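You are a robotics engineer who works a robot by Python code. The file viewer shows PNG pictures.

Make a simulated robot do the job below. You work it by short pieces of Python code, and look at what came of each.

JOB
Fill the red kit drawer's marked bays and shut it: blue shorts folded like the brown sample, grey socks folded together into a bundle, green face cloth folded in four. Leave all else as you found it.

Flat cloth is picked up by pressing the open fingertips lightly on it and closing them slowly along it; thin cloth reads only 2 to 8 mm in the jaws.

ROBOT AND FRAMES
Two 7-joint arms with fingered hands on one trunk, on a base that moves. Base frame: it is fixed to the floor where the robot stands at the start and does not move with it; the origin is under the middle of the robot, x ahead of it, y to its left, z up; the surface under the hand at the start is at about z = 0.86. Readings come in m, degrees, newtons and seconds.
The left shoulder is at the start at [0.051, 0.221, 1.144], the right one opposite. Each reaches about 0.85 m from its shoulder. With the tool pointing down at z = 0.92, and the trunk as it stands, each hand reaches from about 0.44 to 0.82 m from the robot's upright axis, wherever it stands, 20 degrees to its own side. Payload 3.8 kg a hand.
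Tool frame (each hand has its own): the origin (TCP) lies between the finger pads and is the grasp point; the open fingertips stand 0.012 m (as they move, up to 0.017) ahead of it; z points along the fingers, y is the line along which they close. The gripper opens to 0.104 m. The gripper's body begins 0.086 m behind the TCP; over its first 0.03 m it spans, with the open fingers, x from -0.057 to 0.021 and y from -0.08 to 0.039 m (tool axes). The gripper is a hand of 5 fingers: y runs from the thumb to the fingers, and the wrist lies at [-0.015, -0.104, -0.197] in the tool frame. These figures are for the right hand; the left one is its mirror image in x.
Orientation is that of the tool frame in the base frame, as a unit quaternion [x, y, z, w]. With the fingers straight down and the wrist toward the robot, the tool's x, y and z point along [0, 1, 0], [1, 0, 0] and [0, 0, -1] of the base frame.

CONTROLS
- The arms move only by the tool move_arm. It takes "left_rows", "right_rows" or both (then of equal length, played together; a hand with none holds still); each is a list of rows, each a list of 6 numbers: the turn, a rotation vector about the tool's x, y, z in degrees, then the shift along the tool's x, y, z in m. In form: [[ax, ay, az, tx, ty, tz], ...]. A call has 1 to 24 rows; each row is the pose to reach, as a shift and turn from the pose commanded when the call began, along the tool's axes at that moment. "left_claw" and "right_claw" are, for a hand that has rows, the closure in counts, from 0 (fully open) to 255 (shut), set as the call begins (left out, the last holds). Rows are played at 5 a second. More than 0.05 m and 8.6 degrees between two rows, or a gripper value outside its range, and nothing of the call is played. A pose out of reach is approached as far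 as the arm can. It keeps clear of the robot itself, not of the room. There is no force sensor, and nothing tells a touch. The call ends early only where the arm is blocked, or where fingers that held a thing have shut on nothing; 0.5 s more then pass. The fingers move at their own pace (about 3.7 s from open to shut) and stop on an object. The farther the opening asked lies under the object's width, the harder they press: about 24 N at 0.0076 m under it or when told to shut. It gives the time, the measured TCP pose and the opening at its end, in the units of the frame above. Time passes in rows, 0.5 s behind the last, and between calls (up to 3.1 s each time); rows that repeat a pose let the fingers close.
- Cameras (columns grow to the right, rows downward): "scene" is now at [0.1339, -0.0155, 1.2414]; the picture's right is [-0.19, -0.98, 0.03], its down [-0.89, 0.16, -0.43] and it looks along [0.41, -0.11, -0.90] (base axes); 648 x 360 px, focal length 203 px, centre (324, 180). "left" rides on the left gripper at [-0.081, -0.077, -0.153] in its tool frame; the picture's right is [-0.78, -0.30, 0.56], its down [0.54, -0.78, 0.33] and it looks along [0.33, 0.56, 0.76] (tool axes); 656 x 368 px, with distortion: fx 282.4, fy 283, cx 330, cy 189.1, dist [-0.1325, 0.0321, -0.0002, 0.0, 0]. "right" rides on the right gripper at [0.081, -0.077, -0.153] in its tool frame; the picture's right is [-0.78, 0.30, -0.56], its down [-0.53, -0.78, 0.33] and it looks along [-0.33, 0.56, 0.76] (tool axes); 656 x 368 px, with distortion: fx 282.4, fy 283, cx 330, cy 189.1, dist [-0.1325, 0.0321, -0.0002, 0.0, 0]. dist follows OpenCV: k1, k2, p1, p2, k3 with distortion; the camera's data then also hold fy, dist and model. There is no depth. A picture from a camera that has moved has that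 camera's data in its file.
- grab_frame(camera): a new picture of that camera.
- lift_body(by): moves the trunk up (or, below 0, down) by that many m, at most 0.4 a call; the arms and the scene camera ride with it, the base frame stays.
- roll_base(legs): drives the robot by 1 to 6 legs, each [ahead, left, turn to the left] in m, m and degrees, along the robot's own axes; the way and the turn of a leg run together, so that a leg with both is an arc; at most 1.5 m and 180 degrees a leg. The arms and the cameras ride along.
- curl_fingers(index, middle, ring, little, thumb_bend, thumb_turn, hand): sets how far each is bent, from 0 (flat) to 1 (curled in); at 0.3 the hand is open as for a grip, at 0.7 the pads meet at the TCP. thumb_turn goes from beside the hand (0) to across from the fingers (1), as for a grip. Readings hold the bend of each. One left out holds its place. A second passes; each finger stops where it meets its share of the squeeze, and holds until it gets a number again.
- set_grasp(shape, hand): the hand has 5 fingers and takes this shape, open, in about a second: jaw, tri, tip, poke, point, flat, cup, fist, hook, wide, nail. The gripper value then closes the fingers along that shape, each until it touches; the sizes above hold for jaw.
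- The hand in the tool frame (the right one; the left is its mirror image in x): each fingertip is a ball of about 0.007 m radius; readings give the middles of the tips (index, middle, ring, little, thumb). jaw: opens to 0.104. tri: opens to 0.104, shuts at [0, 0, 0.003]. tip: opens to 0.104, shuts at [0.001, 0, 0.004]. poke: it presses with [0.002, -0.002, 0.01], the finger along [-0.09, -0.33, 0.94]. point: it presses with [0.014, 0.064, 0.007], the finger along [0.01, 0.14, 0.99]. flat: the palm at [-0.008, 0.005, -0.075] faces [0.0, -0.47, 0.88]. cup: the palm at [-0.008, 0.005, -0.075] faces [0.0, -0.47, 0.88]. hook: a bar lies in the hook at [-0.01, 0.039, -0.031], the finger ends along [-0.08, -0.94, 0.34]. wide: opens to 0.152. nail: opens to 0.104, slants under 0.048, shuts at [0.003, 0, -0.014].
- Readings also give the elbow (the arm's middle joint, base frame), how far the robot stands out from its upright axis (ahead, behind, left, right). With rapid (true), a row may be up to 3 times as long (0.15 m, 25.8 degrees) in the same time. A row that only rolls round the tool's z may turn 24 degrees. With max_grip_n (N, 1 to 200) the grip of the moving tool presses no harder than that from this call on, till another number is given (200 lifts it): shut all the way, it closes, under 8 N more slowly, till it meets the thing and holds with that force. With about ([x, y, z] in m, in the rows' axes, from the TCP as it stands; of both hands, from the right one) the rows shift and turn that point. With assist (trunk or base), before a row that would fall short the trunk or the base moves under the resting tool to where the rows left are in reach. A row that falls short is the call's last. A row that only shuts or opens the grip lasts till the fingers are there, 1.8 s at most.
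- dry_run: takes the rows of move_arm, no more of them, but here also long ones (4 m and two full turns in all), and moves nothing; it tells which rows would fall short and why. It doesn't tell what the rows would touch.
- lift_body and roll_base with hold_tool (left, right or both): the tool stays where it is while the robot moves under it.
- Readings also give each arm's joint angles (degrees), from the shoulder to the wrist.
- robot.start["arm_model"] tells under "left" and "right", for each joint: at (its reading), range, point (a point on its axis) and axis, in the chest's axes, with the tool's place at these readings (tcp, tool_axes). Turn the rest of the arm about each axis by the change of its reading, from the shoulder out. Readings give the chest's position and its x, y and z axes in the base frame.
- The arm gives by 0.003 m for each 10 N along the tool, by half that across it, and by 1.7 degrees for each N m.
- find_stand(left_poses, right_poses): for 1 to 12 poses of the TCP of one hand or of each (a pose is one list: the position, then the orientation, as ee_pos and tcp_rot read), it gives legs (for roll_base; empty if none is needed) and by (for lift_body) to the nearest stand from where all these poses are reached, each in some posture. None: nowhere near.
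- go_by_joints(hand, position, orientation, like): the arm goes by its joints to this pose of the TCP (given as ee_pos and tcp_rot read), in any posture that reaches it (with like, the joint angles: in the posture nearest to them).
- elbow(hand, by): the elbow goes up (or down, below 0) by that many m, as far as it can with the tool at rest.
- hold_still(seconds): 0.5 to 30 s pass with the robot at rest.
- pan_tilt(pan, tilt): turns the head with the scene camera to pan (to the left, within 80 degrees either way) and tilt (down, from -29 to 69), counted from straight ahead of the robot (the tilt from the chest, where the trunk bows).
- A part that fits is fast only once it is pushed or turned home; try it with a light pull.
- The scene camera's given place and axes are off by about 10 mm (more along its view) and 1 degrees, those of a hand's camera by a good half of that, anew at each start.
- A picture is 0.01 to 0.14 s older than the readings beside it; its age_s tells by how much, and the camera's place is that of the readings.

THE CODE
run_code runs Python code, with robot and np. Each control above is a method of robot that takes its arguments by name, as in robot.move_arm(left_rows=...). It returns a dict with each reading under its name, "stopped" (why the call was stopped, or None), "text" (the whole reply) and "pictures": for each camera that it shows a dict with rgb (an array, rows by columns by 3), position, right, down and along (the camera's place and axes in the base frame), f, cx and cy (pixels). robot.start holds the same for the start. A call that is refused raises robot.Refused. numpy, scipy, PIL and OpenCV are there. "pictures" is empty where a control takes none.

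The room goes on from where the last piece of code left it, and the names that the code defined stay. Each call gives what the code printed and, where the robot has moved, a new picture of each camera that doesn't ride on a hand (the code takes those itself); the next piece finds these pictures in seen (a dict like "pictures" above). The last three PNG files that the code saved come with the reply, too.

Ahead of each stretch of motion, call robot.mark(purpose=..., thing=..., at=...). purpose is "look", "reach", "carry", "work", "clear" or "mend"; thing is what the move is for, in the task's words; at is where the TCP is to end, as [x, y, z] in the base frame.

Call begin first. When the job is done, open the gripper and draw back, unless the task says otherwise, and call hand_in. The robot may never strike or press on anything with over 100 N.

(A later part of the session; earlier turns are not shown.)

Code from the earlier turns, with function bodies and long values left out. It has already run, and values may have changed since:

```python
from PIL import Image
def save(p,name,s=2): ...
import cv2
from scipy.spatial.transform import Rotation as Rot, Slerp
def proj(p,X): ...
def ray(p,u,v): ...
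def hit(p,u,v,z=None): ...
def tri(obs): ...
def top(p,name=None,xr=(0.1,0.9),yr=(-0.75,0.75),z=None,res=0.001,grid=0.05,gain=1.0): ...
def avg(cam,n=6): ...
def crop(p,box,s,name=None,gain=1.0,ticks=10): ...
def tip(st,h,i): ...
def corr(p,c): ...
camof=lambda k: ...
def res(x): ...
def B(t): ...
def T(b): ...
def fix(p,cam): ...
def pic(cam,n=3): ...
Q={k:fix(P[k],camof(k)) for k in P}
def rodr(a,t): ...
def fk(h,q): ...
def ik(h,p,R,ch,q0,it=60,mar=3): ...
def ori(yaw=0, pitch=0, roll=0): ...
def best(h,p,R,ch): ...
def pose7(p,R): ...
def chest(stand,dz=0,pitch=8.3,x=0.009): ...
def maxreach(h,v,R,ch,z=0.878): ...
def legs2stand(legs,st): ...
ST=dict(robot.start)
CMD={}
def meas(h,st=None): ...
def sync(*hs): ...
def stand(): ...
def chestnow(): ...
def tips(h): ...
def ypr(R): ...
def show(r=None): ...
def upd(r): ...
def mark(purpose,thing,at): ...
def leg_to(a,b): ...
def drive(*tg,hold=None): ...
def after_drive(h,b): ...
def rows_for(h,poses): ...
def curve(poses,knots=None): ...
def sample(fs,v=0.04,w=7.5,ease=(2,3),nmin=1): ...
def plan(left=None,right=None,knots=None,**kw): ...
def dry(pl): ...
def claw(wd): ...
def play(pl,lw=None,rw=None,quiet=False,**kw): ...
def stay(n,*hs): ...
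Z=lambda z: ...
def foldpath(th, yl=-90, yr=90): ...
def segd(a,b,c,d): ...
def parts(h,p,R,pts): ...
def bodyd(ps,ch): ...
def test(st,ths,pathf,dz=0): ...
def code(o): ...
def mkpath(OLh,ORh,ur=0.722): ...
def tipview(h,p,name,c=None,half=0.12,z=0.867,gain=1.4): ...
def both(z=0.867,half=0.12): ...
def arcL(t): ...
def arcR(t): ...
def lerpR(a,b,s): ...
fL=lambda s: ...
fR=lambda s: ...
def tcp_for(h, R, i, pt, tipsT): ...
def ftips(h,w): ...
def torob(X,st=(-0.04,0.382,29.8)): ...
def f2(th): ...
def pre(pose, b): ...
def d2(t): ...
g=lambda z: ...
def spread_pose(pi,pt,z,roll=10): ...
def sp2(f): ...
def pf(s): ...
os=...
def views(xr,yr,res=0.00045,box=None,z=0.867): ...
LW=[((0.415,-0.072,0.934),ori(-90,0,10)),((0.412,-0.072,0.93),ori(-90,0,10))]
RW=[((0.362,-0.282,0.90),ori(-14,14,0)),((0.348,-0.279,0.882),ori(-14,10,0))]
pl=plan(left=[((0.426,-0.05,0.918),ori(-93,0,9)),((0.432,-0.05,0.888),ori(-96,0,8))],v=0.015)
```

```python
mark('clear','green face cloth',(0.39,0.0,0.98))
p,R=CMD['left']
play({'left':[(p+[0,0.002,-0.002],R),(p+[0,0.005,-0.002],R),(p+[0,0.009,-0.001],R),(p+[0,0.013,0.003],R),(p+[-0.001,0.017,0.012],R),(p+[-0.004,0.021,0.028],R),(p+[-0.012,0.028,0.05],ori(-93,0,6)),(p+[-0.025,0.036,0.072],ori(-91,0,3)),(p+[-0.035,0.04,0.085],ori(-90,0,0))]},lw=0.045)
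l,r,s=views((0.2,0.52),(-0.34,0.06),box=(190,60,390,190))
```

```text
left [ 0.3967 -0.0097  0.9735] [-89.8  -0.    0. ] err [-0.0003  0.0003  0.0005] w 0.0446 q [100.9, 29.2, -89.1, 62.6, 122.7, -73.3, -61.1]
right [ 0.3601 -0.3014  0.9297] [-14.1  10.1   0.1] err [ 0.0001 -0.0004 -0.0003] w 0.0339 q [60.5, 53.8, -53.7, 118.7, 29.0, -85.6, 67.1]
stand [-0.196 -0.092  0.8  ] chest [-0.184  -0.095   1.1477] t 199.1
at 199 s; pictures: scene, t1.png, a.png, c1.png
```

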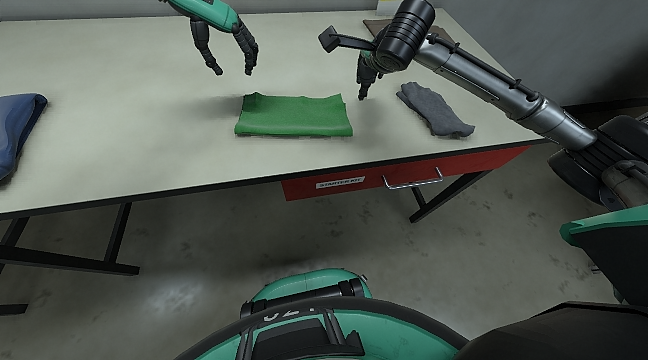

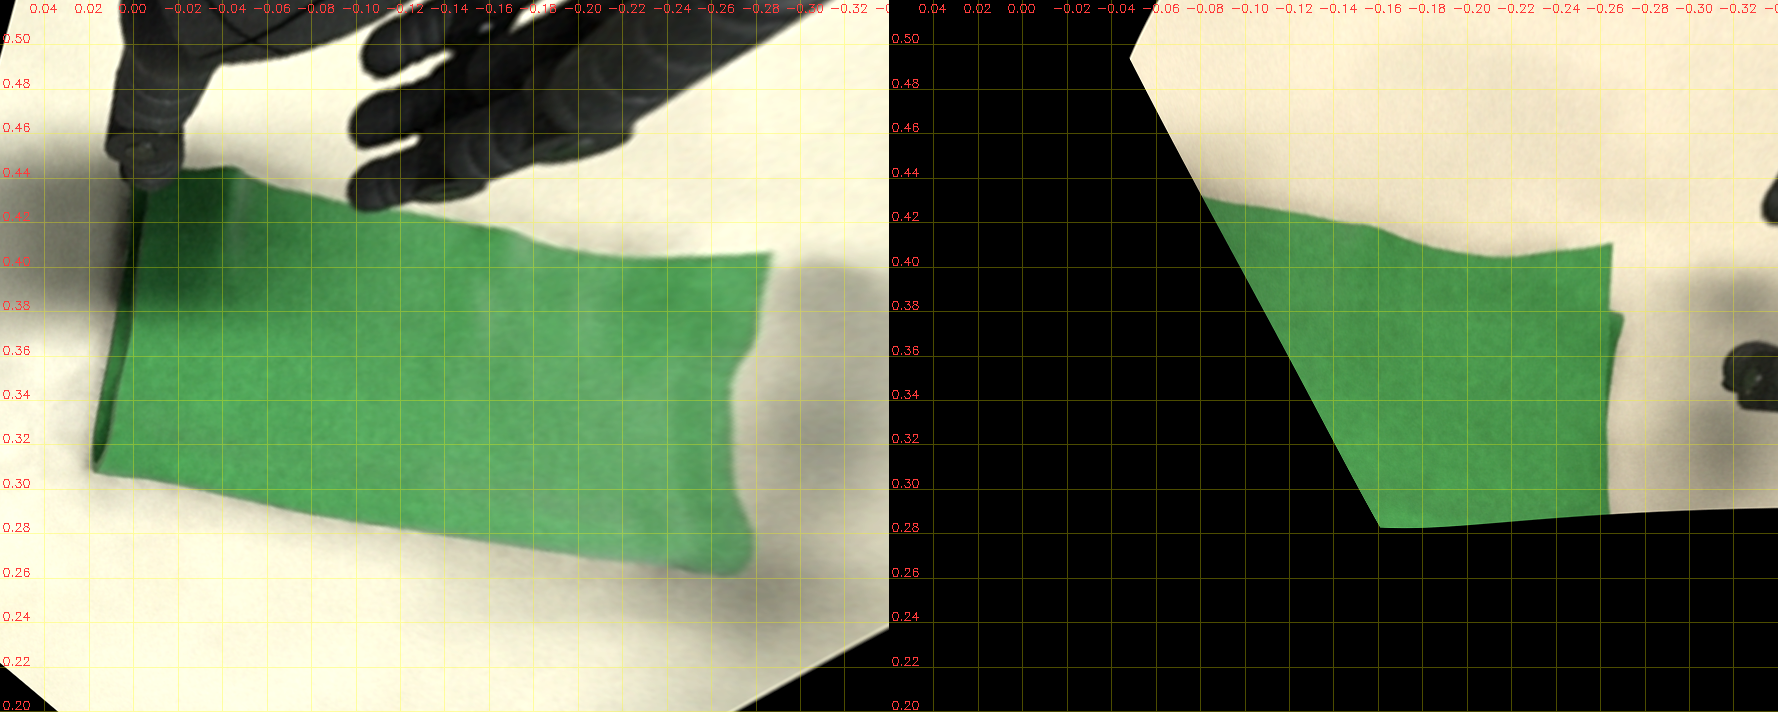

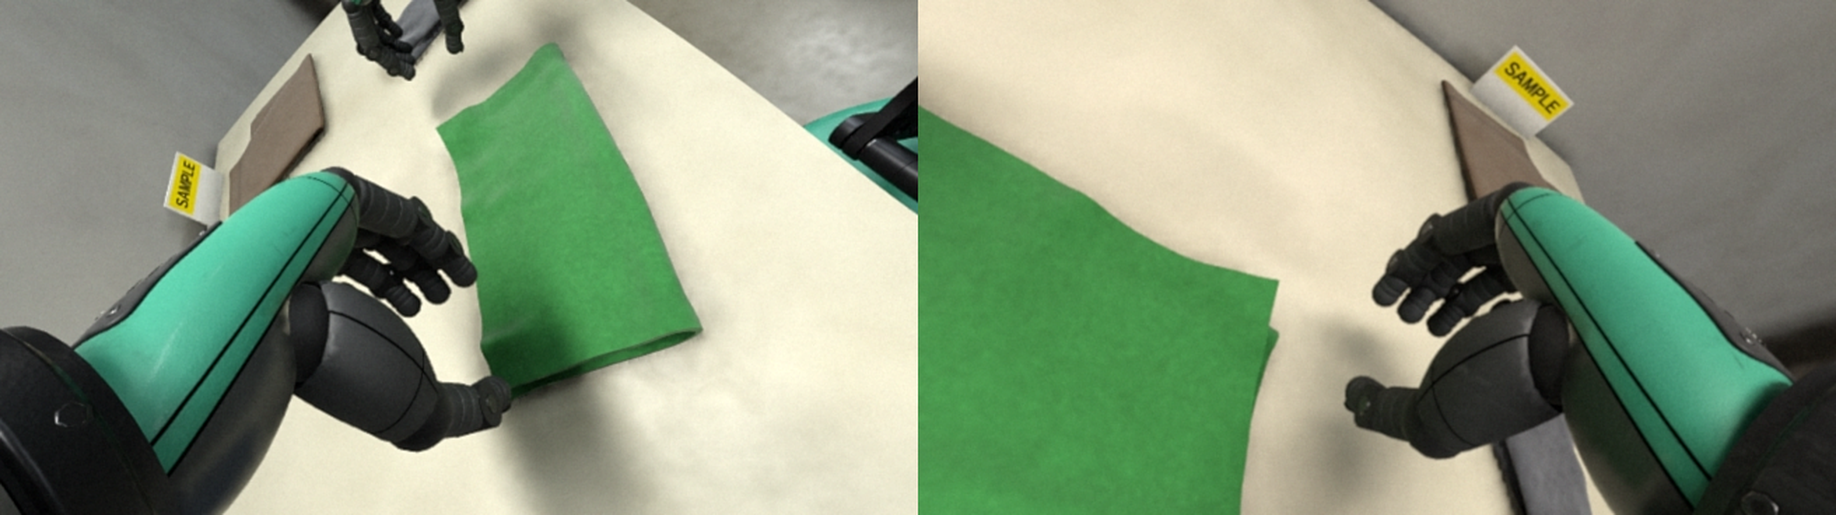

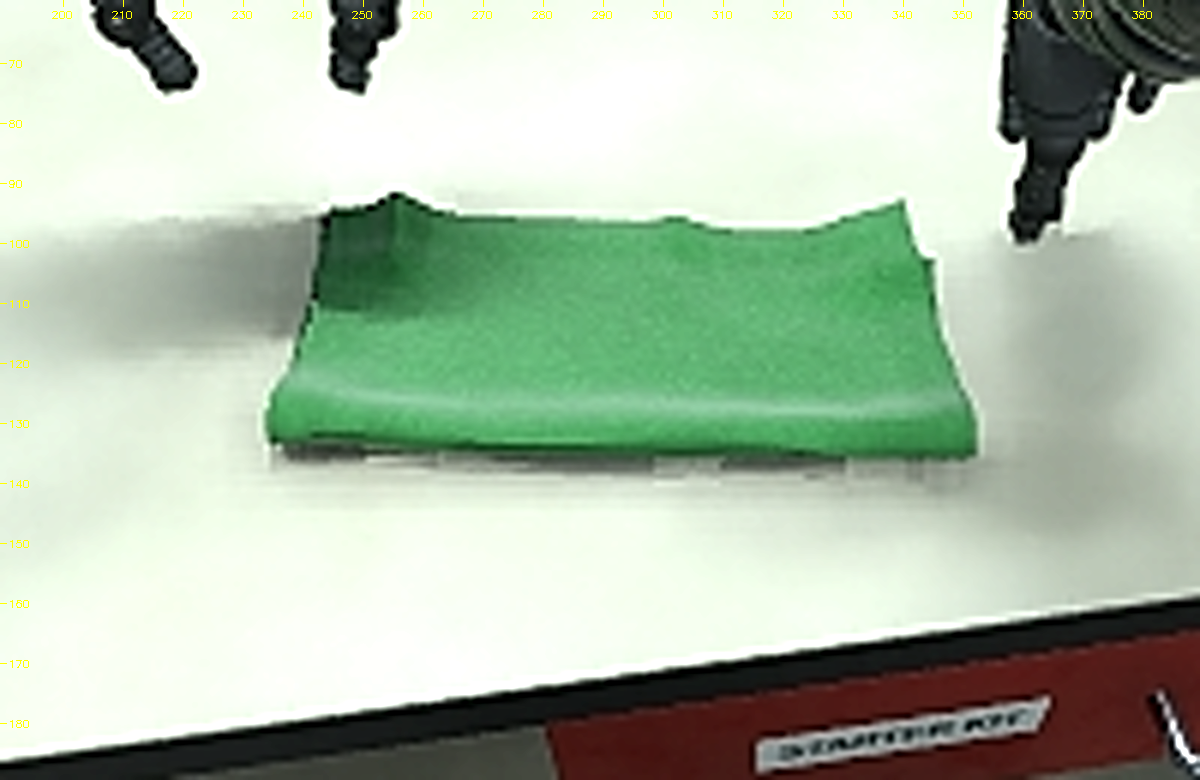

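```python
Q['l17']=l;Q['r17']=r;Q['s17']=s
def sheet(items,name,h=420):
    ims=[]
    for k,box in items:
        crop(Q[k],box,h/(box[3]-box[1]),'_t.png',1.6); im=np.array(Image.open('_t.png'))[:h]
        if len(im)<h: im=np.vstack([im,np.zeros((h-len(im),)+im.shape[1:],np.uint8)])
        im=im.copy(); cv2.putText(im,k,(30,h-10),0,0.7,(0,255,255),2); ims.append(im)
    os.remove('_t.png'); Image.fromarray(np.hstack(ims)).save(name)
def hb(k,m=25):
    uv=proj(Q[k],np.array([[0.149,-0.34,0.79],[0.149,-0.49,0.79],[0.18,-0.34,0.79],[0.18,-0.49,0.79]])); return uv
for k in Q:
    uv=hb(k)
    if np.isfinite(uv).all(-1).any(): print(k,np.round(Q[k]['position'],3),np.round(uv[:2]).tolist())
```

```text
scene [ 0.131 -0.044  1.242] [[429.0, 213.0], [478.0, 192.0]]
right [ 0.31 -0.32  1.17] [[88.0, 495.0], [248.0, 475.0]]
sL [0.147 0.035 1.269] [[677.0, 607.0], [980.0, 823.0]]
sR [ 0.143 -0.074  1.275] [[399.0, 293.0], [435.0, 257.0]]
s2 [ 0.146 -0.177  1.275] [[364.0, 321.0], [405.0, 275.0]]
r2 [ 0.297 -0.433  1.169] [[nan, nan], [156.0, 461.0]]
s3 [ 0.131 -0.135  1.236] [[401.0, 211.0], [458.0, 190.0]]
s6 [ 0.132 -0.135  1.236] [[401.0, 211.0], [458.0, 190.0]]
s7 [ 0.131 -0.135  1.237] [[401.0, 211.0], [458.0, 190.0]]
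s8 [0.097 0.274 1.249] [[653.0, 389.0], [755.0, 426.0]]
s9 [-0.013  0.422  1.249] [[609.0, 213.0], [661.0, 213.0]]
s10 [0.058 0.091 1.249] [[529.0, 304.0], [609.0, 325.0]]
s11 [-0.053 -0.112  1.247] [[386.0, 187.0], [439.0, 179.0]]
r11 [ 0.17  -0.224  1.145] [[232.0, 362.0], [335.0, 397.0]]
s12 [-0.053 -0.113  1.249] [[386.0, 188.0], [439.0, 180.0]]
r12 [ 0.171 -0.224  1.145] [[232.0, 362.0], [335.0, 397.0]]
l13 [0.178 0.09  1.116] [[409.0, 27.0], [383.0, -12.0]]
r13 [ 0.175 -0.121  1.096] [[318.0, 417.0], [407.0, 448.0]]
s13 [-0.053 -0.112  1.248] [[386.0, 187.0], [439.0, 179.0]]
l14 [0.227 0.101 1.051] [[425.0, -19.0], [395.0, -51.0]]
r14 [ 0.244 -0.114  1.039] [[332.0, 484.0], [434.0, 512.0]]
s14 [-0.053 -0.112  1.248] [[386.0, 187.0], [439.0, 179.0]]
l15 [0.328 0.098 1.303] [[487.0, 57.0], [452.0, 22.0]]
r15 [ 0.337 -0.109  1.258] [[230.0, 500.0], [317.0, 511.0]]
s15 [-0.053 -0.113  1.249] [[386.0, 188.0], [439.0, 180.0]]
l16 [0.208 0.085 1.133] [[412.0, 33.0], [382.0, -3.0]]
r16 [ 0.201 -0.124  1.099] [[314.0, 426.0], [406.0, 447.0]]
s16 [-0.053 -0.112  1.248] [[386.0, 188.0], [439.0, 180.0]]
l17 [0.321 0.067 1.121] [[453.0, 1.0], [409.0, -27.0]]
r17 [ 0.286 -0.198  1.059] [[260.0, 617.0], [405.0, 531.0]]
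s17 [-0.052 -0.113  1.247] [[386.0, 187.0], [439.0, 179.0]]
at 199 s; pictures: none, as the robot has not moved
```

```python
sheet([('l13',(355,0,425,55)),('l16',(355,0,425,60)),('l15',(435,15,500,75))],'c1.png',520)
sheet([('r12',(205,320,290,368)),('s17',(375,160,455,200))],'c2.png',460)
sheet([('s3',(385,175,475,225)),('s2',(345,255,425,335))],'c3.png',560)
```

```text
at 199 s; pictures: c1.png, c2.png, c3.png
```

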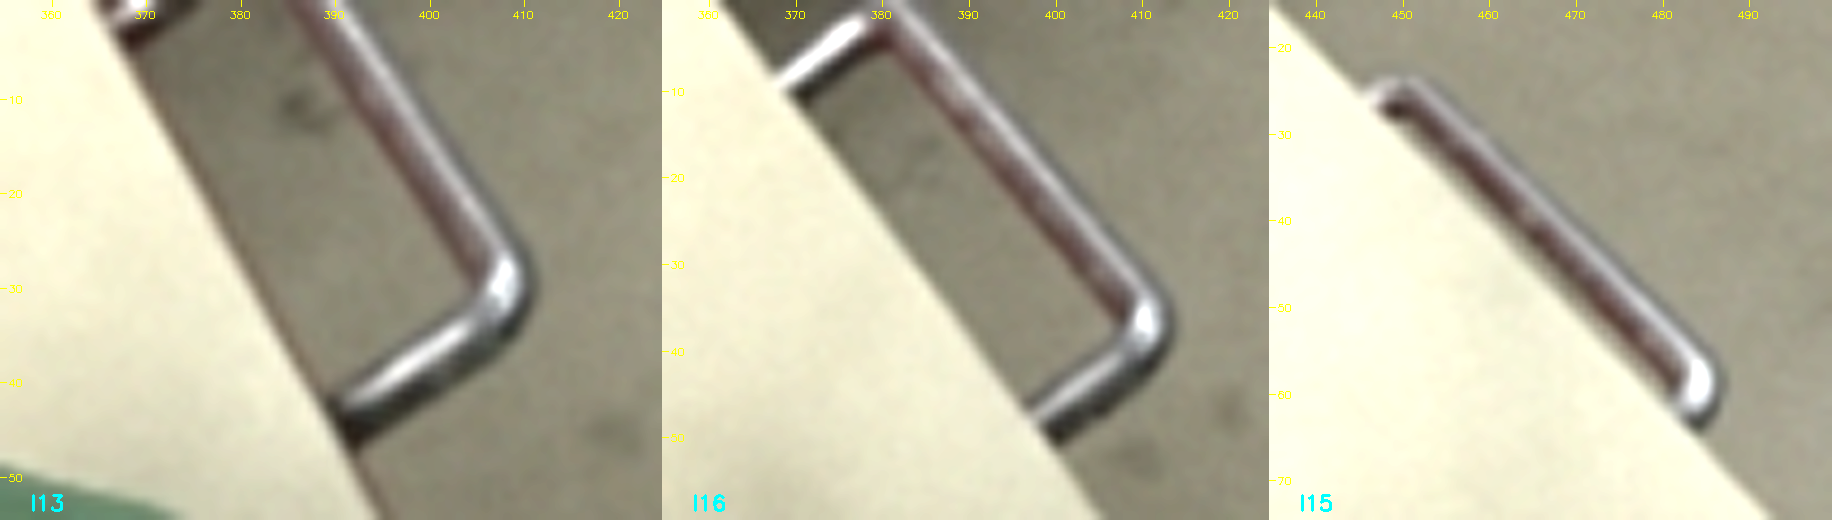

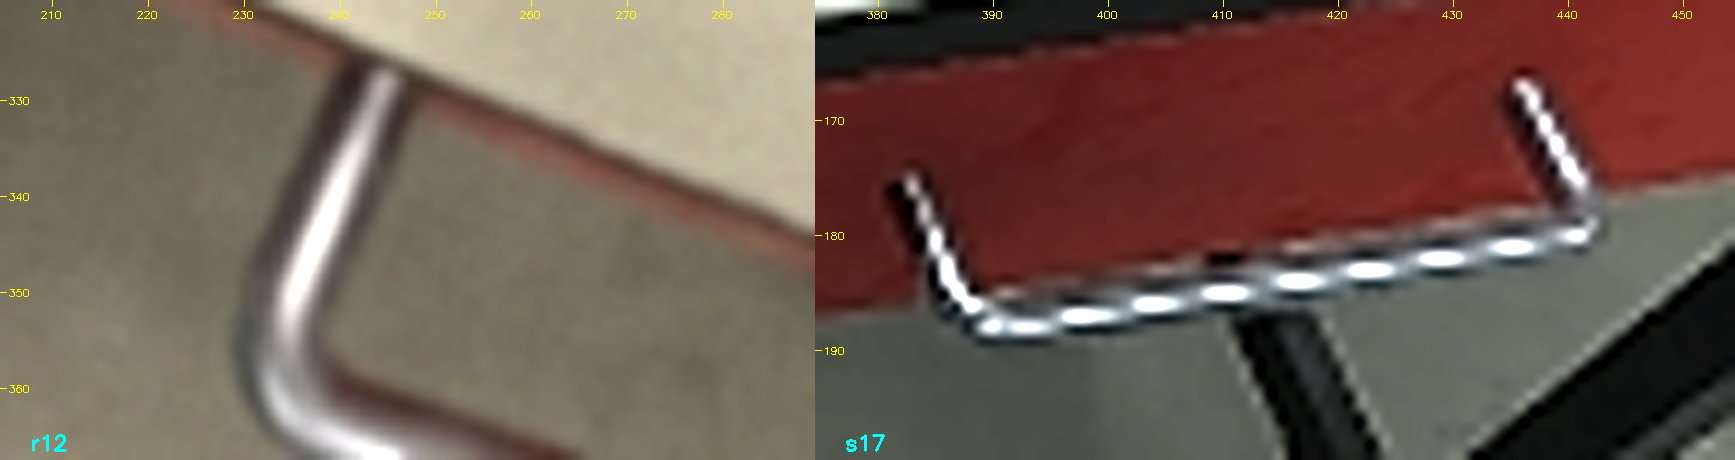

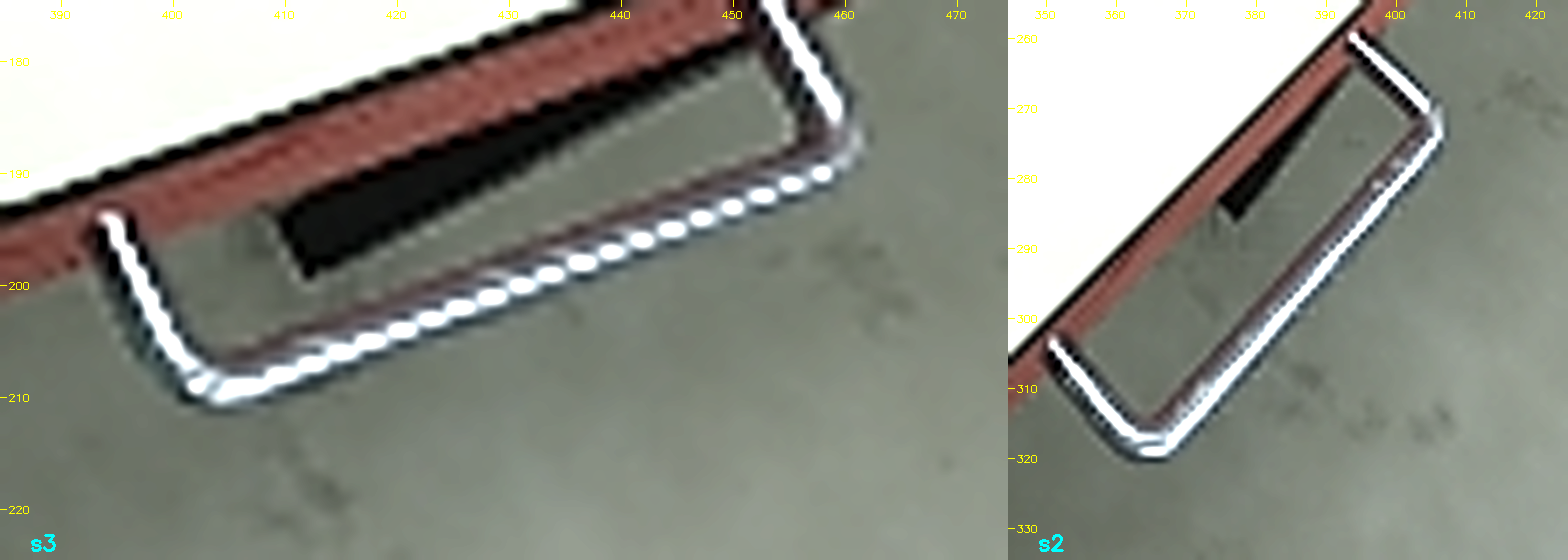

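```python
Lc=[('l13',410,31),('l16',413,38),('l15',486,60.5),('r12',231,361.5),('s17',387,188),('s3',402,210),('s2',364,320)]
Rc=[('l16',381,0.5),('l15',450.5,24),('s17',442.5,179.5),('s3',461,188),('s2',406.5,272)]
for nm,L in (('L',Lc),('R',Rc)):
    P=tri([(Q[k],a,b) for k,a,b in L]); print(nm,P)
    P=P[0] if isinstance(P,tuple) else P
    for k,a,b in L: print('  ',k,np.round(proj(Q[k],P[None])[0]-[a,b],1))
print(tri([(Q['r12'],244,328),(Q['s17'],382.5,175.5),(Q['s3'],394,194),(Q['s2'],351,304)]))
s=Q['s17']
def hitu(p,a,b,u):
    d=ray(p,a,b); return p['position']+d*(u-p['position'][0])/d[0]
crop(s,(265,125,545,215),5.5,'c1.png',1.7)
```

```text
L (array([ 0.1501, -0.3451,  0.7778]), [np.float64(0.0003579638821833142), np.float64(0.001317760921534225), np.float64(0.0012158827590119088), np.float64(0.003258359170224365), np.float64(0.0019922996388997125), np.float64(0.0036098109062431827), np.float64(0.0003594039073597729)])
   l13 [ 0.  -0.2]
   l16 [-0.2 -0.7]
   l15 [-0.4 -0.4]
   r12 [ 2.8 -0.6]
   s17 [-0.3  0.7]
   s3 [-1.4  0.7]
   s2 [-0.2  0.1]
R (array([ 0.1511, -0.5085,  0.7756]), [np.float64(0.0016734027171986503), np.float64(0.0029302023378461333), np.float64(0.002154320206089605), np.float64(0.002283016161313766), np.float64(0.000669226360110415)])
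   l16 [-0.  -0.9]
   l15 [-1.2 -0.2]
   s17 [-0.5  0.6]
   s3 [-0.9  0.6]
   s2 [ 0.1 -0.3]
(array([ 0.1878, -0.342 ,  0.786 ]), [np.float64(0.003751380698667929), np.float64(0.001980074078033007), np.float64(0.0030140654892251957), np.float64(0.0004820238037662158)])
at 199 s; pictures: c1.png
```

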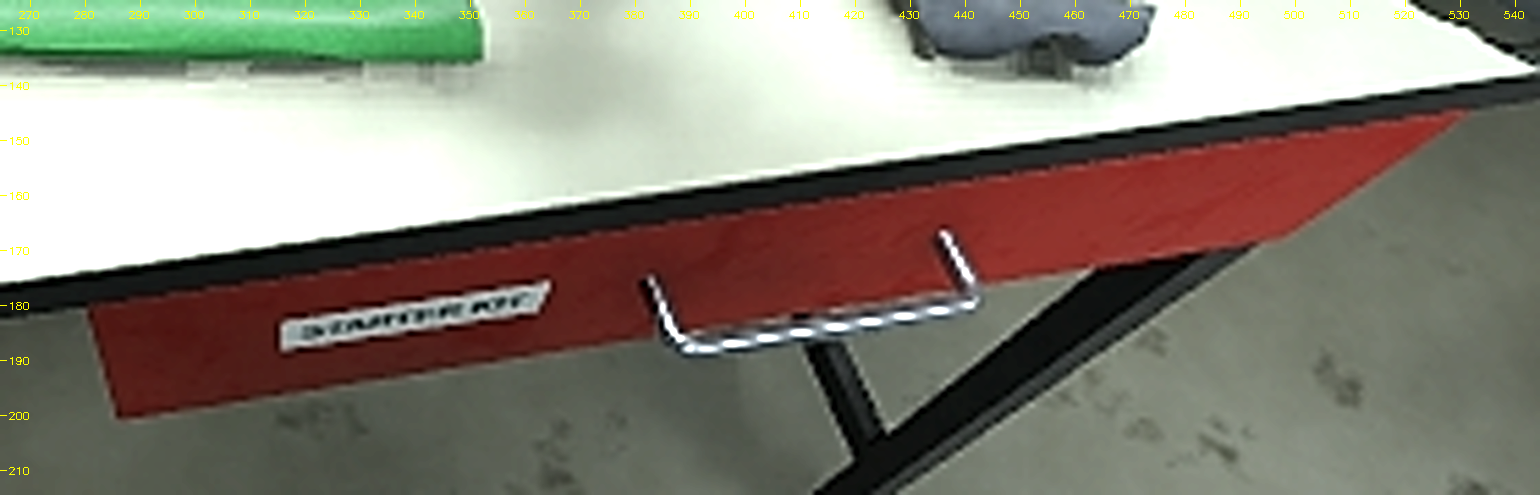

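```python
for px in [(280.5,180),(286,200.5),(531,144.5),(497,168)]: print(np.round(hitu(s,*px,0.188),3))
HK=np.array([-0.01,0.039,-0.031])
def hookpose(d,pitch=70,v=-0.426,dz=0,yaw=0):
    R=ori(yaw,pitch,0); return np.array([0.150-d,v,0.779+dz])-R.apply(HK),R
print(hookpose(0)[0])
for st in [(-0.44,-0.13,0),(-0.44,-0.2,0),(-0.42,-0.10,0),(-0.44,-0.13,-15),(-0.36,-0.13,0)]:
  for pitch in (55,70):
    ch=chest(st); q=None; row=[]
    for d in (0,0.1,0.2,0.3,0.4):
        p,R=hookpose(d,pitch)
        o=best('right',p,R,ch) if q is None else ik('right',p,R,ch,q,it=40)
        q=o[0]; row.append('%.3f/%.2f'%(o[1],bodyd(parts('right',p,R,o[2]),ch)))
    print(st,pitch,row,np.round(np.degrees(q)))
print([ (j['range']) for j in robot.start['arm_model']['right']['joints']] if 'joints' in robot.start['arm_model']['right'] else robot.start['arm_model']['right'].keys())
```

```text
[ 0.188 -0.079  0.833]
[ 0.188 -0.078  0.715]
[ 0.188 -0.758  0.839]
[ 0.188 -0.76   0.72 ]
[ 0.1658 -0.416   0.7317]
(-0.44, -0.13, 0) 55 ['0.000/0.20', '0.000/0.19', '0.000/0.13', '0.000/0.05', '0.000/0.01'] [ -33.   68.  -56.  110. -106.  -91.  142.]
(-0.44, -0.13, 0) 70 ['0.000/0.18', '0.000/0.19', '0.000/0.15', '0.000/0.07', '0.000/0.03'] [ -15.   61.  -71.   97. -111. -104.  145.]
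(-0.44, -0.2, 0) 55 ['0.000/0.15', '0.000/0.13', '0.000/0.08', '0.000/0.01', '0.000/-0.05'] [ -40.   54.  -46.  112. -115.  -81.  135.]
(-0.44, -0.2, 0) 70 ['0.000/0.15', '0.000/0.14', '0.000/0.10', '0.000/0.04', '0.000/-0.02'] [ -22.   52.  -62.   99. -119.  -96.  138.]
(-0.42, -0.1, 0) 55 ['0.000/0.22', '0.000/0.20', '0.000/0.13', '0.000/0.06', '0.000/0.04'] [ -17.   73.  -78.  108. -101. -101.  146.]
(-0.42, -0.1, 0) 70 ['0.000/0.21', '0.000/0.21', '0.000/0.15', '0.000/0.08', '0.000/0.06'] [  -7.   65.  -84.   95. -106. -112.  148.]
(-0.44, -0.13, -15) 55 ['0.000/0.01', '0.000/-0.01', '0.000/-0.01', '0.000/-0.02', '0.000/-0.00'] [-48.  -9.  19. 112. -42.  52.  44.]
(-0.44, -0.13, -15) 70 ['0.000/0.03', '0.000/-0.06', '0.000/-0.08', '0.000/-0.09', '0.000/-0.07'] [-34. -20.  30.  99. -46.  75.  43.]
(-0.36, -0.13, 0) 55 ['0.000/0.21', '0.000/0.14', '0.000/0.06', '0.000/0.02', '0.000/0.02'] [  -5.   67. -100.  105. -103. -112.  139.]
(-0.36, -0.13, 0) 70 ['0.000/0.21', '0.000/0.16', '0.000/0.09', '0.000/0.04', '0.000/0.04'] [ -25.   58.  -69.   92. -117. -112.  145.]
dict_keys(['at', 'range', 'point', 'axis', 'slides', 'tcp', 'tool_axes'])
at 199 s; pictures: none, as the robot has not moved
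```

```python
Image.fromarray(np.clip(np.vstack([np.hstack([Q['sL']['rgb'],Q['sR']['rgb']]),np.hstack([Q['s9']['rgb'],Q['s2']['rgb']])])*1.5,0,255).astype(np.uint8)).save('c1.png')
print(robot.start['arm_model']['right']['range'])
print(ST['text'])
```

```text
[[-66.0, 170.0], [-23.0, 147.0], [-147.0, 147.0], [2.0, 144.0], [-164.0, 164.0], [-115.0, 115.0], [-172.0, 172.0]]
time: 199.1
left_ee_pos: [0.3909, 0.0682, 0.9735]
left_tcp_rot: [0.995, 0.1, 0.0, 0.0]
left_width: 0.0446
left_shape: jaw
left_bend: [0.53, 0.53, 0.53, 0.53, 0.53, 1.0]
left_fingertips: [[-0.0062, 0.0291, 0.0034], [0.0111, 0.0304, 0.0041], [0.0287, 0.0297, 0.0002], [0.0437, 0.0323, -0.0114], [0.0007, -0.0315, 0.0037]]
left_joint angles: [100.9, 29.2, -89.1, 62.6, 122.7, -73.3, -61.1]
left_elbow: [0.069, 0.265, 1.1541]
right_ee_pos: [0.4122, -0.225, 0.9297]
right_tcp_rot: [0.721, 0.687, 0.061, 0.063]
right_width: 0.0339
right_shape: jaw
right_bend: [0.57, 0.57, 0.57, 0.57, 0.57, 1.0]
right_fingertips: [[0.0063, 0.0244, 0.0045], [-0.0109, 0.0237, 0.0032], [-0.0274, 0.0239, 0.0003], [-0.042, 0.0271, -0.0125], [-0.0006, -0.0251, 0.0033]]
right_joint angles: [60.5, 53.8, -53.7, 118.7, 29.0, -85.6, 67.1]
right_elbow: [0.127, -0.52, 1.0381]
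left joints allow a turn about the tool's z of: [30.0, -200.0]
trunk travel left (down, up): [-0.222, 0.235]
robot x, y, heading: [-0.1742, -0.1283, 12.1]
stands out: [0.66, 0.34, 0.4, 0.52]
chest position: [-0.1618, -0.1292, 1.1477]
chest axes: [[0.9674, 0.2067, -0.1465], [-0.209, 0.9779, 0.0001], [0.1433, 0.0305, 0.9892]]
head pan, tilt: [-12.0, 51.9]
at 199 s; pictures: c1.png
```

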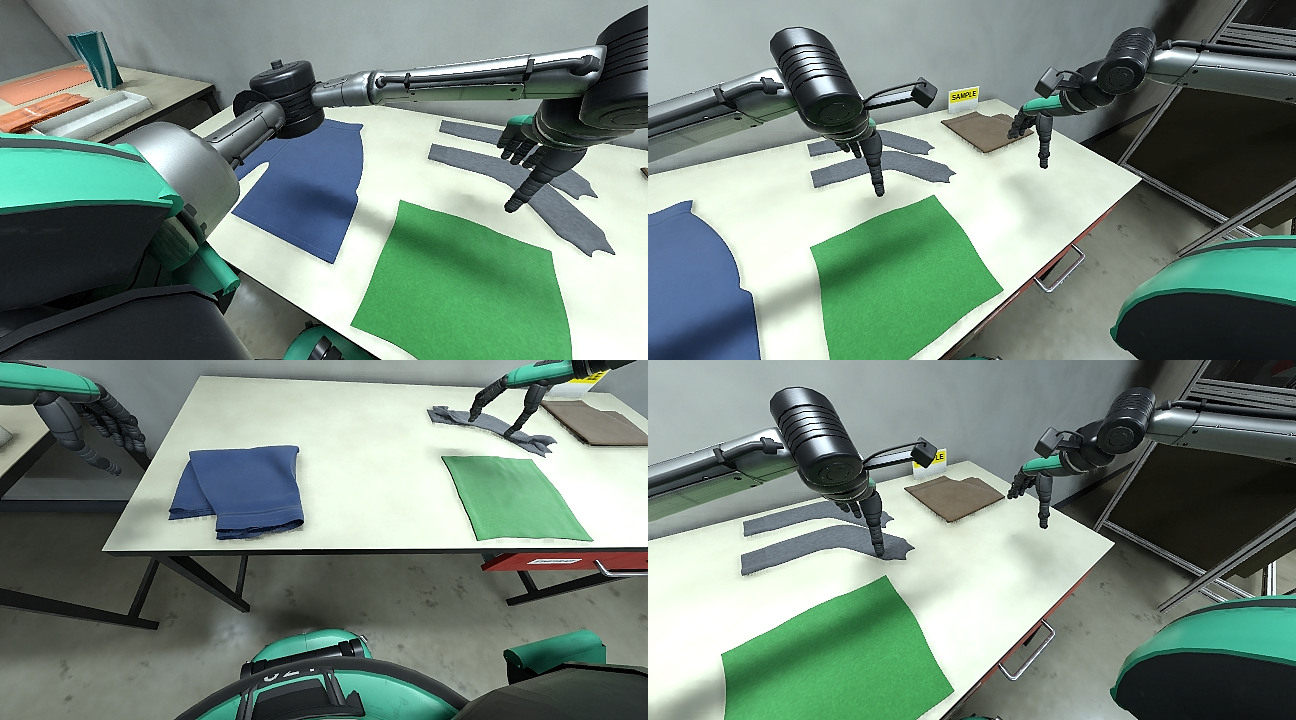

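```python
st=(-0.41,-0.12,0)
mark('reach','red kit drawer handle',hookpose(0,58)[0])
drive(st)
upd(robot.pan_tilt(pan=-24,tilt=54))
upd(robot.set_grasp(shape='hook',hand='right')); print(ST['right_fingertips'],ST['right_width'],ST['right_bend']); sync(); show()
pH,RH=hookpose(0,58)
pl=plan(right=[((0.125,-0.385,0.86),ori(-6,35,0)),(pH+[-0.004,0,0.05],RH)]); dry(pl)
s=pic('scene'); Q['s18']=s; save(s,'s.png')
```

```text
left [ 0.1862 -0.0485  0.9745] [-90.9   0.    0.1] err [0. 0. 0.] w 0.0446 q [100.8, 29.1, -89.0, 62.5, 122.7, -73.4, -61.2]
right [ 0.1443 -0.3389  0.9306] [-15.1  10.1   0.1] err [0. 0. 0.] w 0.0339 q [60.4, 53.9, -53.7, 118.8, 29.0, -85.6, 67.1]
stand [-0.407 -0.122 -0.1  ] chest [-0.3967 -0.1231  1.148 ] t 201.2
[[0.0085, 0.0341, -0.0167], [-0.0115, 0.0386, -0.0103], [-0.0292, 0.0342, -0.013], [-0.0468, 0.0251, -0.0279], [0.0498, 0.0492, -0.043]] 0.04 [0.59, 0.51, 0.54, 0.61, 0.74, 0.12]
left [ 0.1881 -0.0483  0.9735] [-90.9  -0.    0. ] err [0. 0. 0.] w 0.0446 q [100.8, 29.1, -89.1, 62.5, 122.7, -73.4, -61.2]
right [ 0.146  -0.3385  0.9297] [-15.1  10.1   0.1] err [0. 0. 0.] w 0.04 q [60.4, 53.9, -53.7, 118.8, 29.0, -85.6, 67.1]
stand [-0.406 -0.122 -0.1  ] chest [-0.3944 -0.123   1.1477] t 203.9
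9 rows: every row is in reach
at 204 s; pictures: scene, s.png
```

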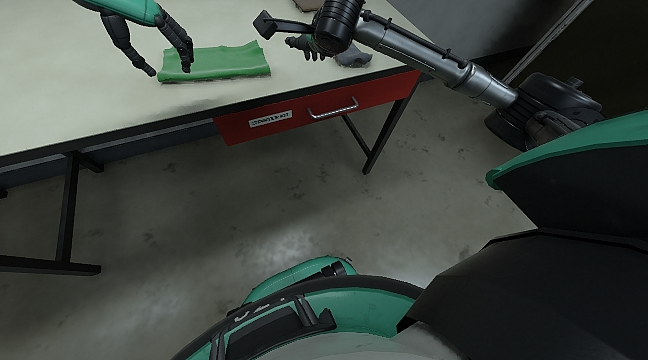

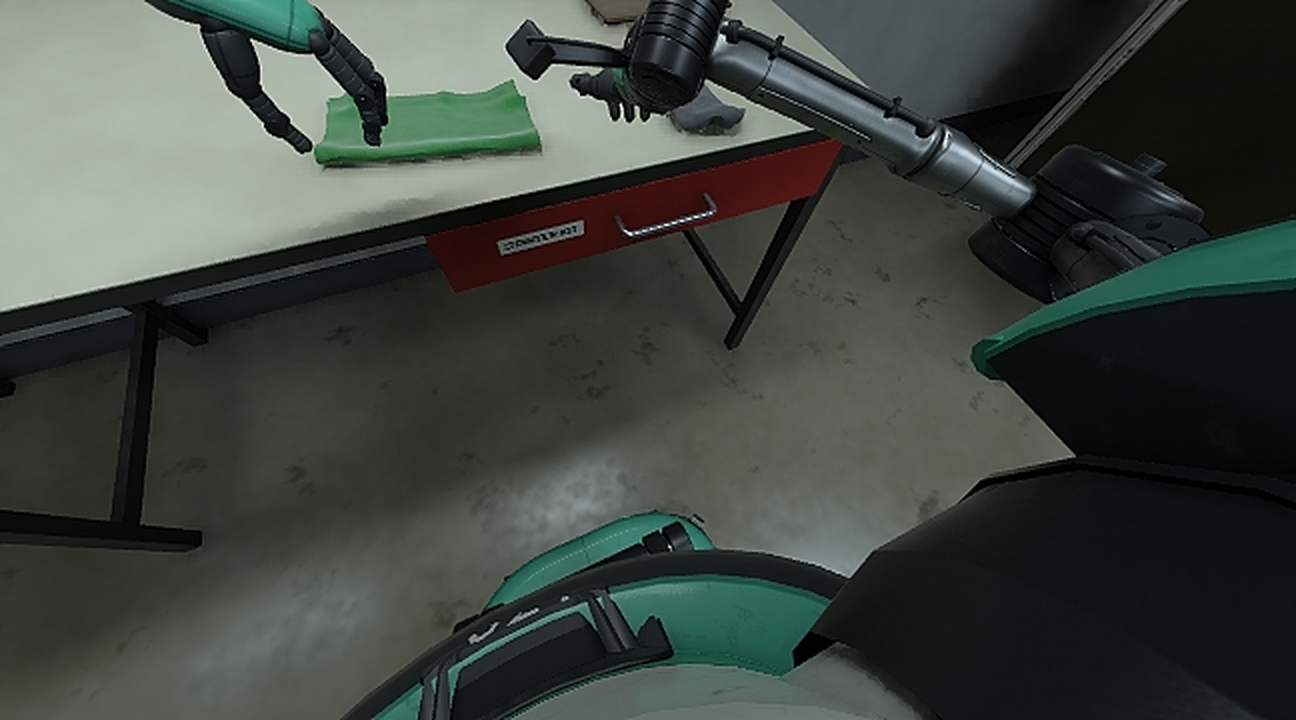

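```python
upd(robot.curl_fingers(little=0.47,hand='right')); print(ST['right_fingertips'])
pl=plan(right=[((0.125,-0.385,0.86),ori(-6,35,0)),(pH+[-0.002,0,0.04],RH)])
play(pl)
print(np.round(tips('right'),4))
r=pic('right'); s=pic('scene'); Q['r19']=r; Q['s19']=s
im=np.clip(r['rgb']*1.4,0,255).astype(np.uint8); im=cv2.resize(im,None,fx=2.2,fy=2.2,interpolation=cv2.INTER_CUBIC)
def ov(im,p,pts,sc,col=(255,255,0),off=(0,0)):
    uv=(proj(p,np.array(pts,float))-off+0.5)*sc
    for a,b in zip(uv[:-1],uv[1:]):
        if np.isfinite([a,b]).all(): cv2.line(im,tuple(a.astype(int)),tuple(b.astype(int)),col,1)
hp=[(0.188,-0.344,0.778),(0.15,-0.344,0.778)]+[(0.15,v,0.778) for v in np.linspace(-0.344,-0.507,8)]+[(0.188,-0.507,0.778)]
ov(im,r,hp,2.2); Image.fromarray(im).save('a.png')
crop(s,(270,60,420,160),8,'c1.png',1.6)
```

```text
[[0.0074, 0.0329, -0.0172], [-0.0115, 0.037, -0.0098], [-0.0295, 0.0309, -0.0149], [-0.0454, 0.0122, -0.0201], [0.0503, 0.0479, -0.0415]]
left [ 0.1881 -0.0483  0.9736] [-90.9  -0.    0. ] err [0.     0.     0.0001] w 0.0446 q [100.8, 29.1, -89.1, 62.5, 122.7, -73.3, -61.2]
right [ 0.1529 -0.4157  0.7699] [ 0.2 57.9 -0.1] err [-0.0007  0.0003  0.0004] w 0.036 q [27.6, 58.8, -64.7, 94.5, -77.7, -53.5, 138.5]
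stand [-0.406 -0.122 -0.1  ] chest [-0.3946 -0.123   1.1482] t 207.8
[[ 0.1558 -0.4083  0.8069]
 [ 0.1642 -0.427   0.8058]
 [ 0.1567 -0.4452  0.804 ]
 [ 0.1623 -0.4637  0.8092]
 [ 0.1431 -0.3654  0.8325]]
at 208 s; pictures: scene, a.png, c1.png
```

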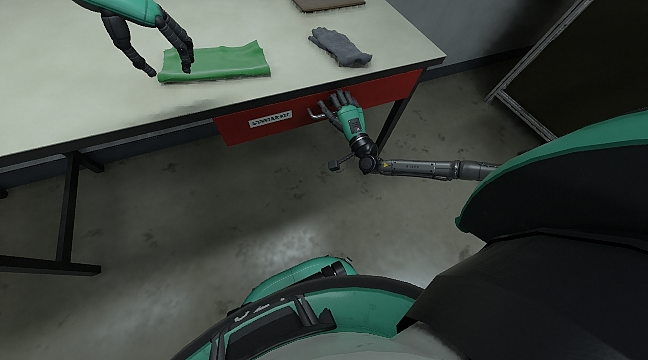

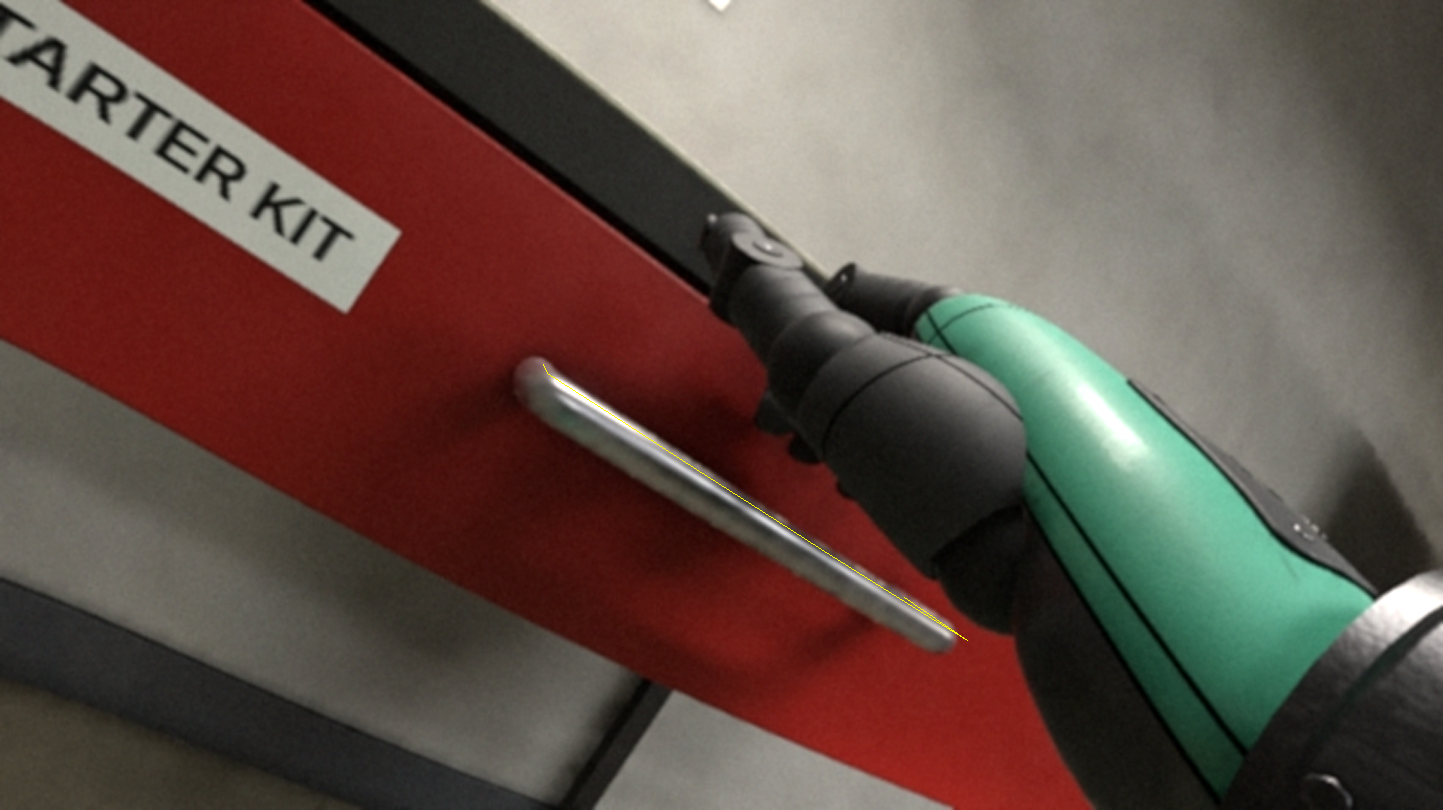

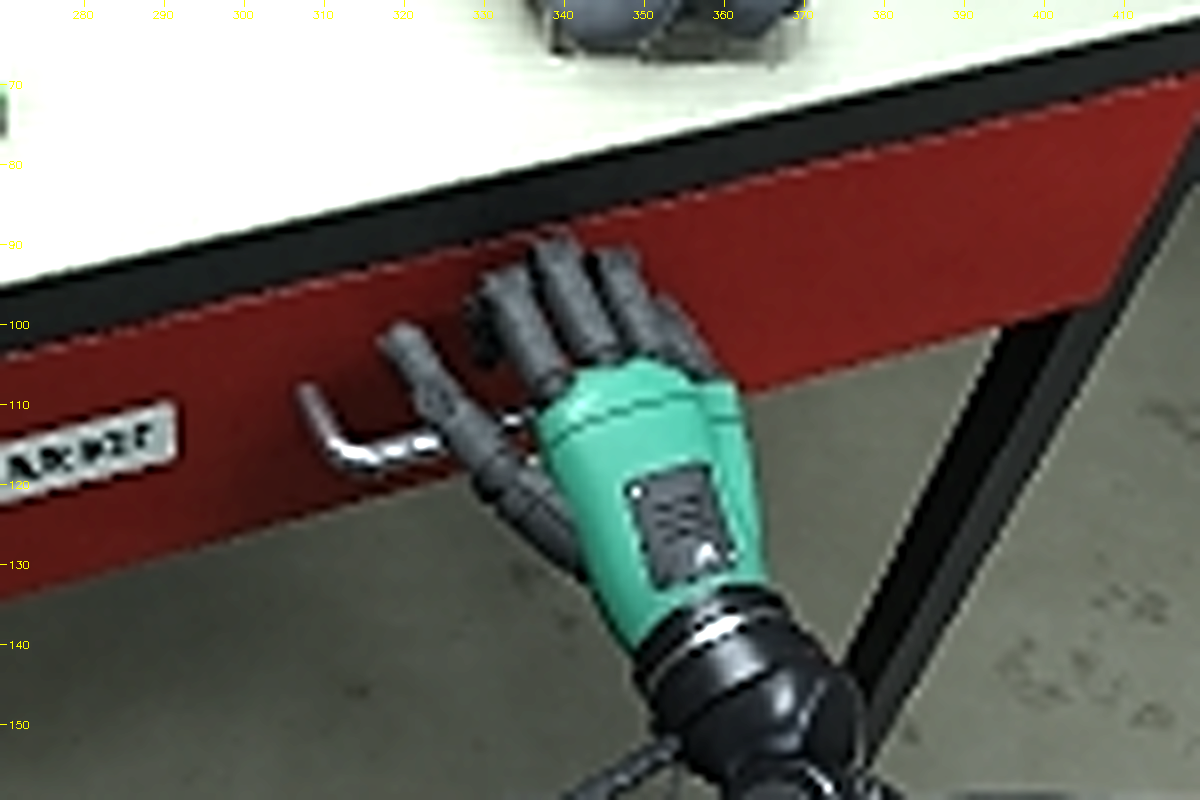

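```python
p,R=CMD['right']
p1=p+[0.0075,0,-0.044]
mark('reach','red kit drawer handle',p1)
r0=play(plan(right=[(p+[0.007,0,-0.012],R),(p1,R)],v=0.015))
print(np.round(tips('right'),4))
if not r0['stopped'] and np.linalg.norm(meas('right')[0]-p1)<0.004:
    mark('work','red kit drawer',p1+[-0.16,0,0])
    play(plan(right=[(p1+[-0.16,0,0],R)],v=0.025,ease=(4,3)))
    print(ST['right_fingertips'])
s=pic('scene'); crop(s,(180,40,480,220),4.5,'c1.png',1.6)
```

```text
left [ 0.1869 -0.0473  0.974 ] [-90.9   0.    0.1] err [-0.0011  0.0009  0.0005] w 0.0446 q [100.7, 29.1, -89.1, 62.4, 122.7, -73.3, -61.3]
right [ 0.1616 -0.4163  0.733 ] [ 1.9 58.5 -2.5] err [ 0.0004 -0.0003  0.0075] w 0.0362 q [28.3, 52.3, -66.1, 83.8, -83.7, -53.9, 143.3]
stand [-0.406 -0.122 -0.1  ] chest [-0.3962 -0.1219  1.1486] t 209.3
[[ 0.1641 -0.4081  0.7699]
 [ 0.1724 -0.4269  0.7692]
 [ 0.1649 -0.4451  0.7678]
 [ 0.1729 -0.4635  0.778 ]
 [ 0.1514 -0.3646  0.7944]]
at 209 s; pictures: scene, c1.png
```

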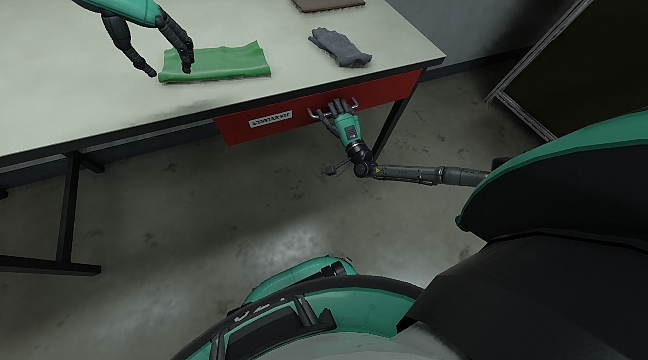

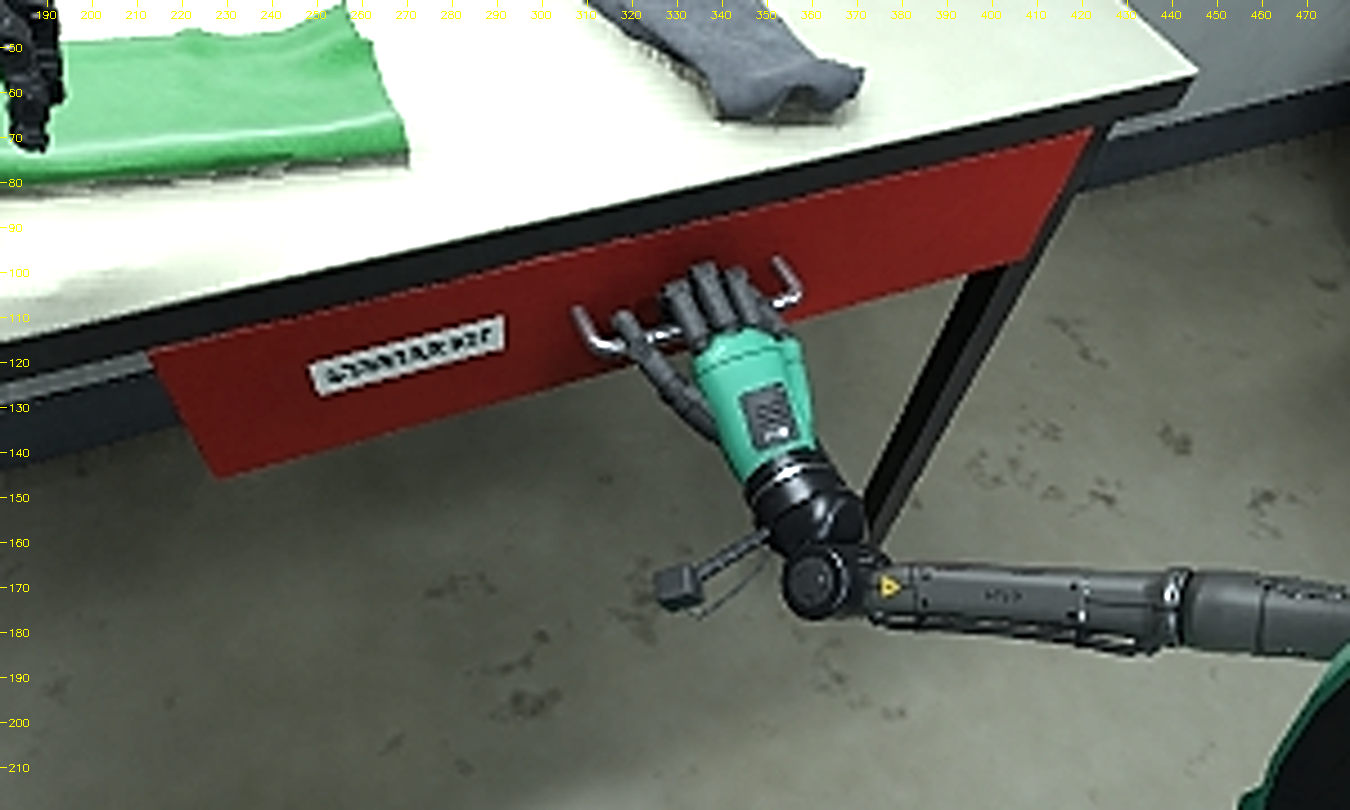

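```python
print(np.round((meas('right')[1]*R.inv()).as_rotvec(degrees=True),2))
Rr=Rot.from_euler('x',9,degrees=True); piv=np.array([0.17,-0.427,0.762])
R2=Rr*R; p2=piv+Rr.apply(p1-piv)+[0,0,0.001]
r0=play(plan(right=[(p2,R2)],nmin=3))
print(np.round(tips('right'),4))
if not r0['stopped'] and np.linalg.norm(meas('right')[0]-p2)<0.004:
    mark('work','red kit drawer',p2+[-0.16,0,0])
    play(plan(right=[(p2+[-0.16,0,0],R2)],v=0.025,ease=(4,3)))
    print(ST['right_fingertips'])
s=pic('scene'); crop(s,(180,40,480,220),4.5,'c1.png',1.6)
```

```text
[-1.29 -0.5  -0.2 ]
left [ 0.1867 -0.0473  0.9743] [-90.9   0.1   0.1] err [-0.0014  0.001   0.0008] w 0.0446 q [100.7, 29.1, -89.1, 62.5, 122.7, -73.3, -61.2]
right [ 0.161  -0.411   0.7379] [-12.2  58.1  14.2] err [-0.0001 -0.0006  0.0092] w 0.036 q [27.7, 52.0, -65.2, 84.2, -83.2, -54.4, 150.9]
stand [-0.406 -0.122 -0.1  ] chest [-0.3964 -0.1217  1.1485] t 210.3
[[ 0.1632 -0.4085  0.7756]
 [ 0.1716 -0.4269  0.7722]
 [ 0.1641 -0.4447  0.768 ]
 [ 0.1733 -0.4634  0.7812]
 [ 0.1502 -0.3692  0.8063]]
at 210 s; pictures: scene, c1.png
```

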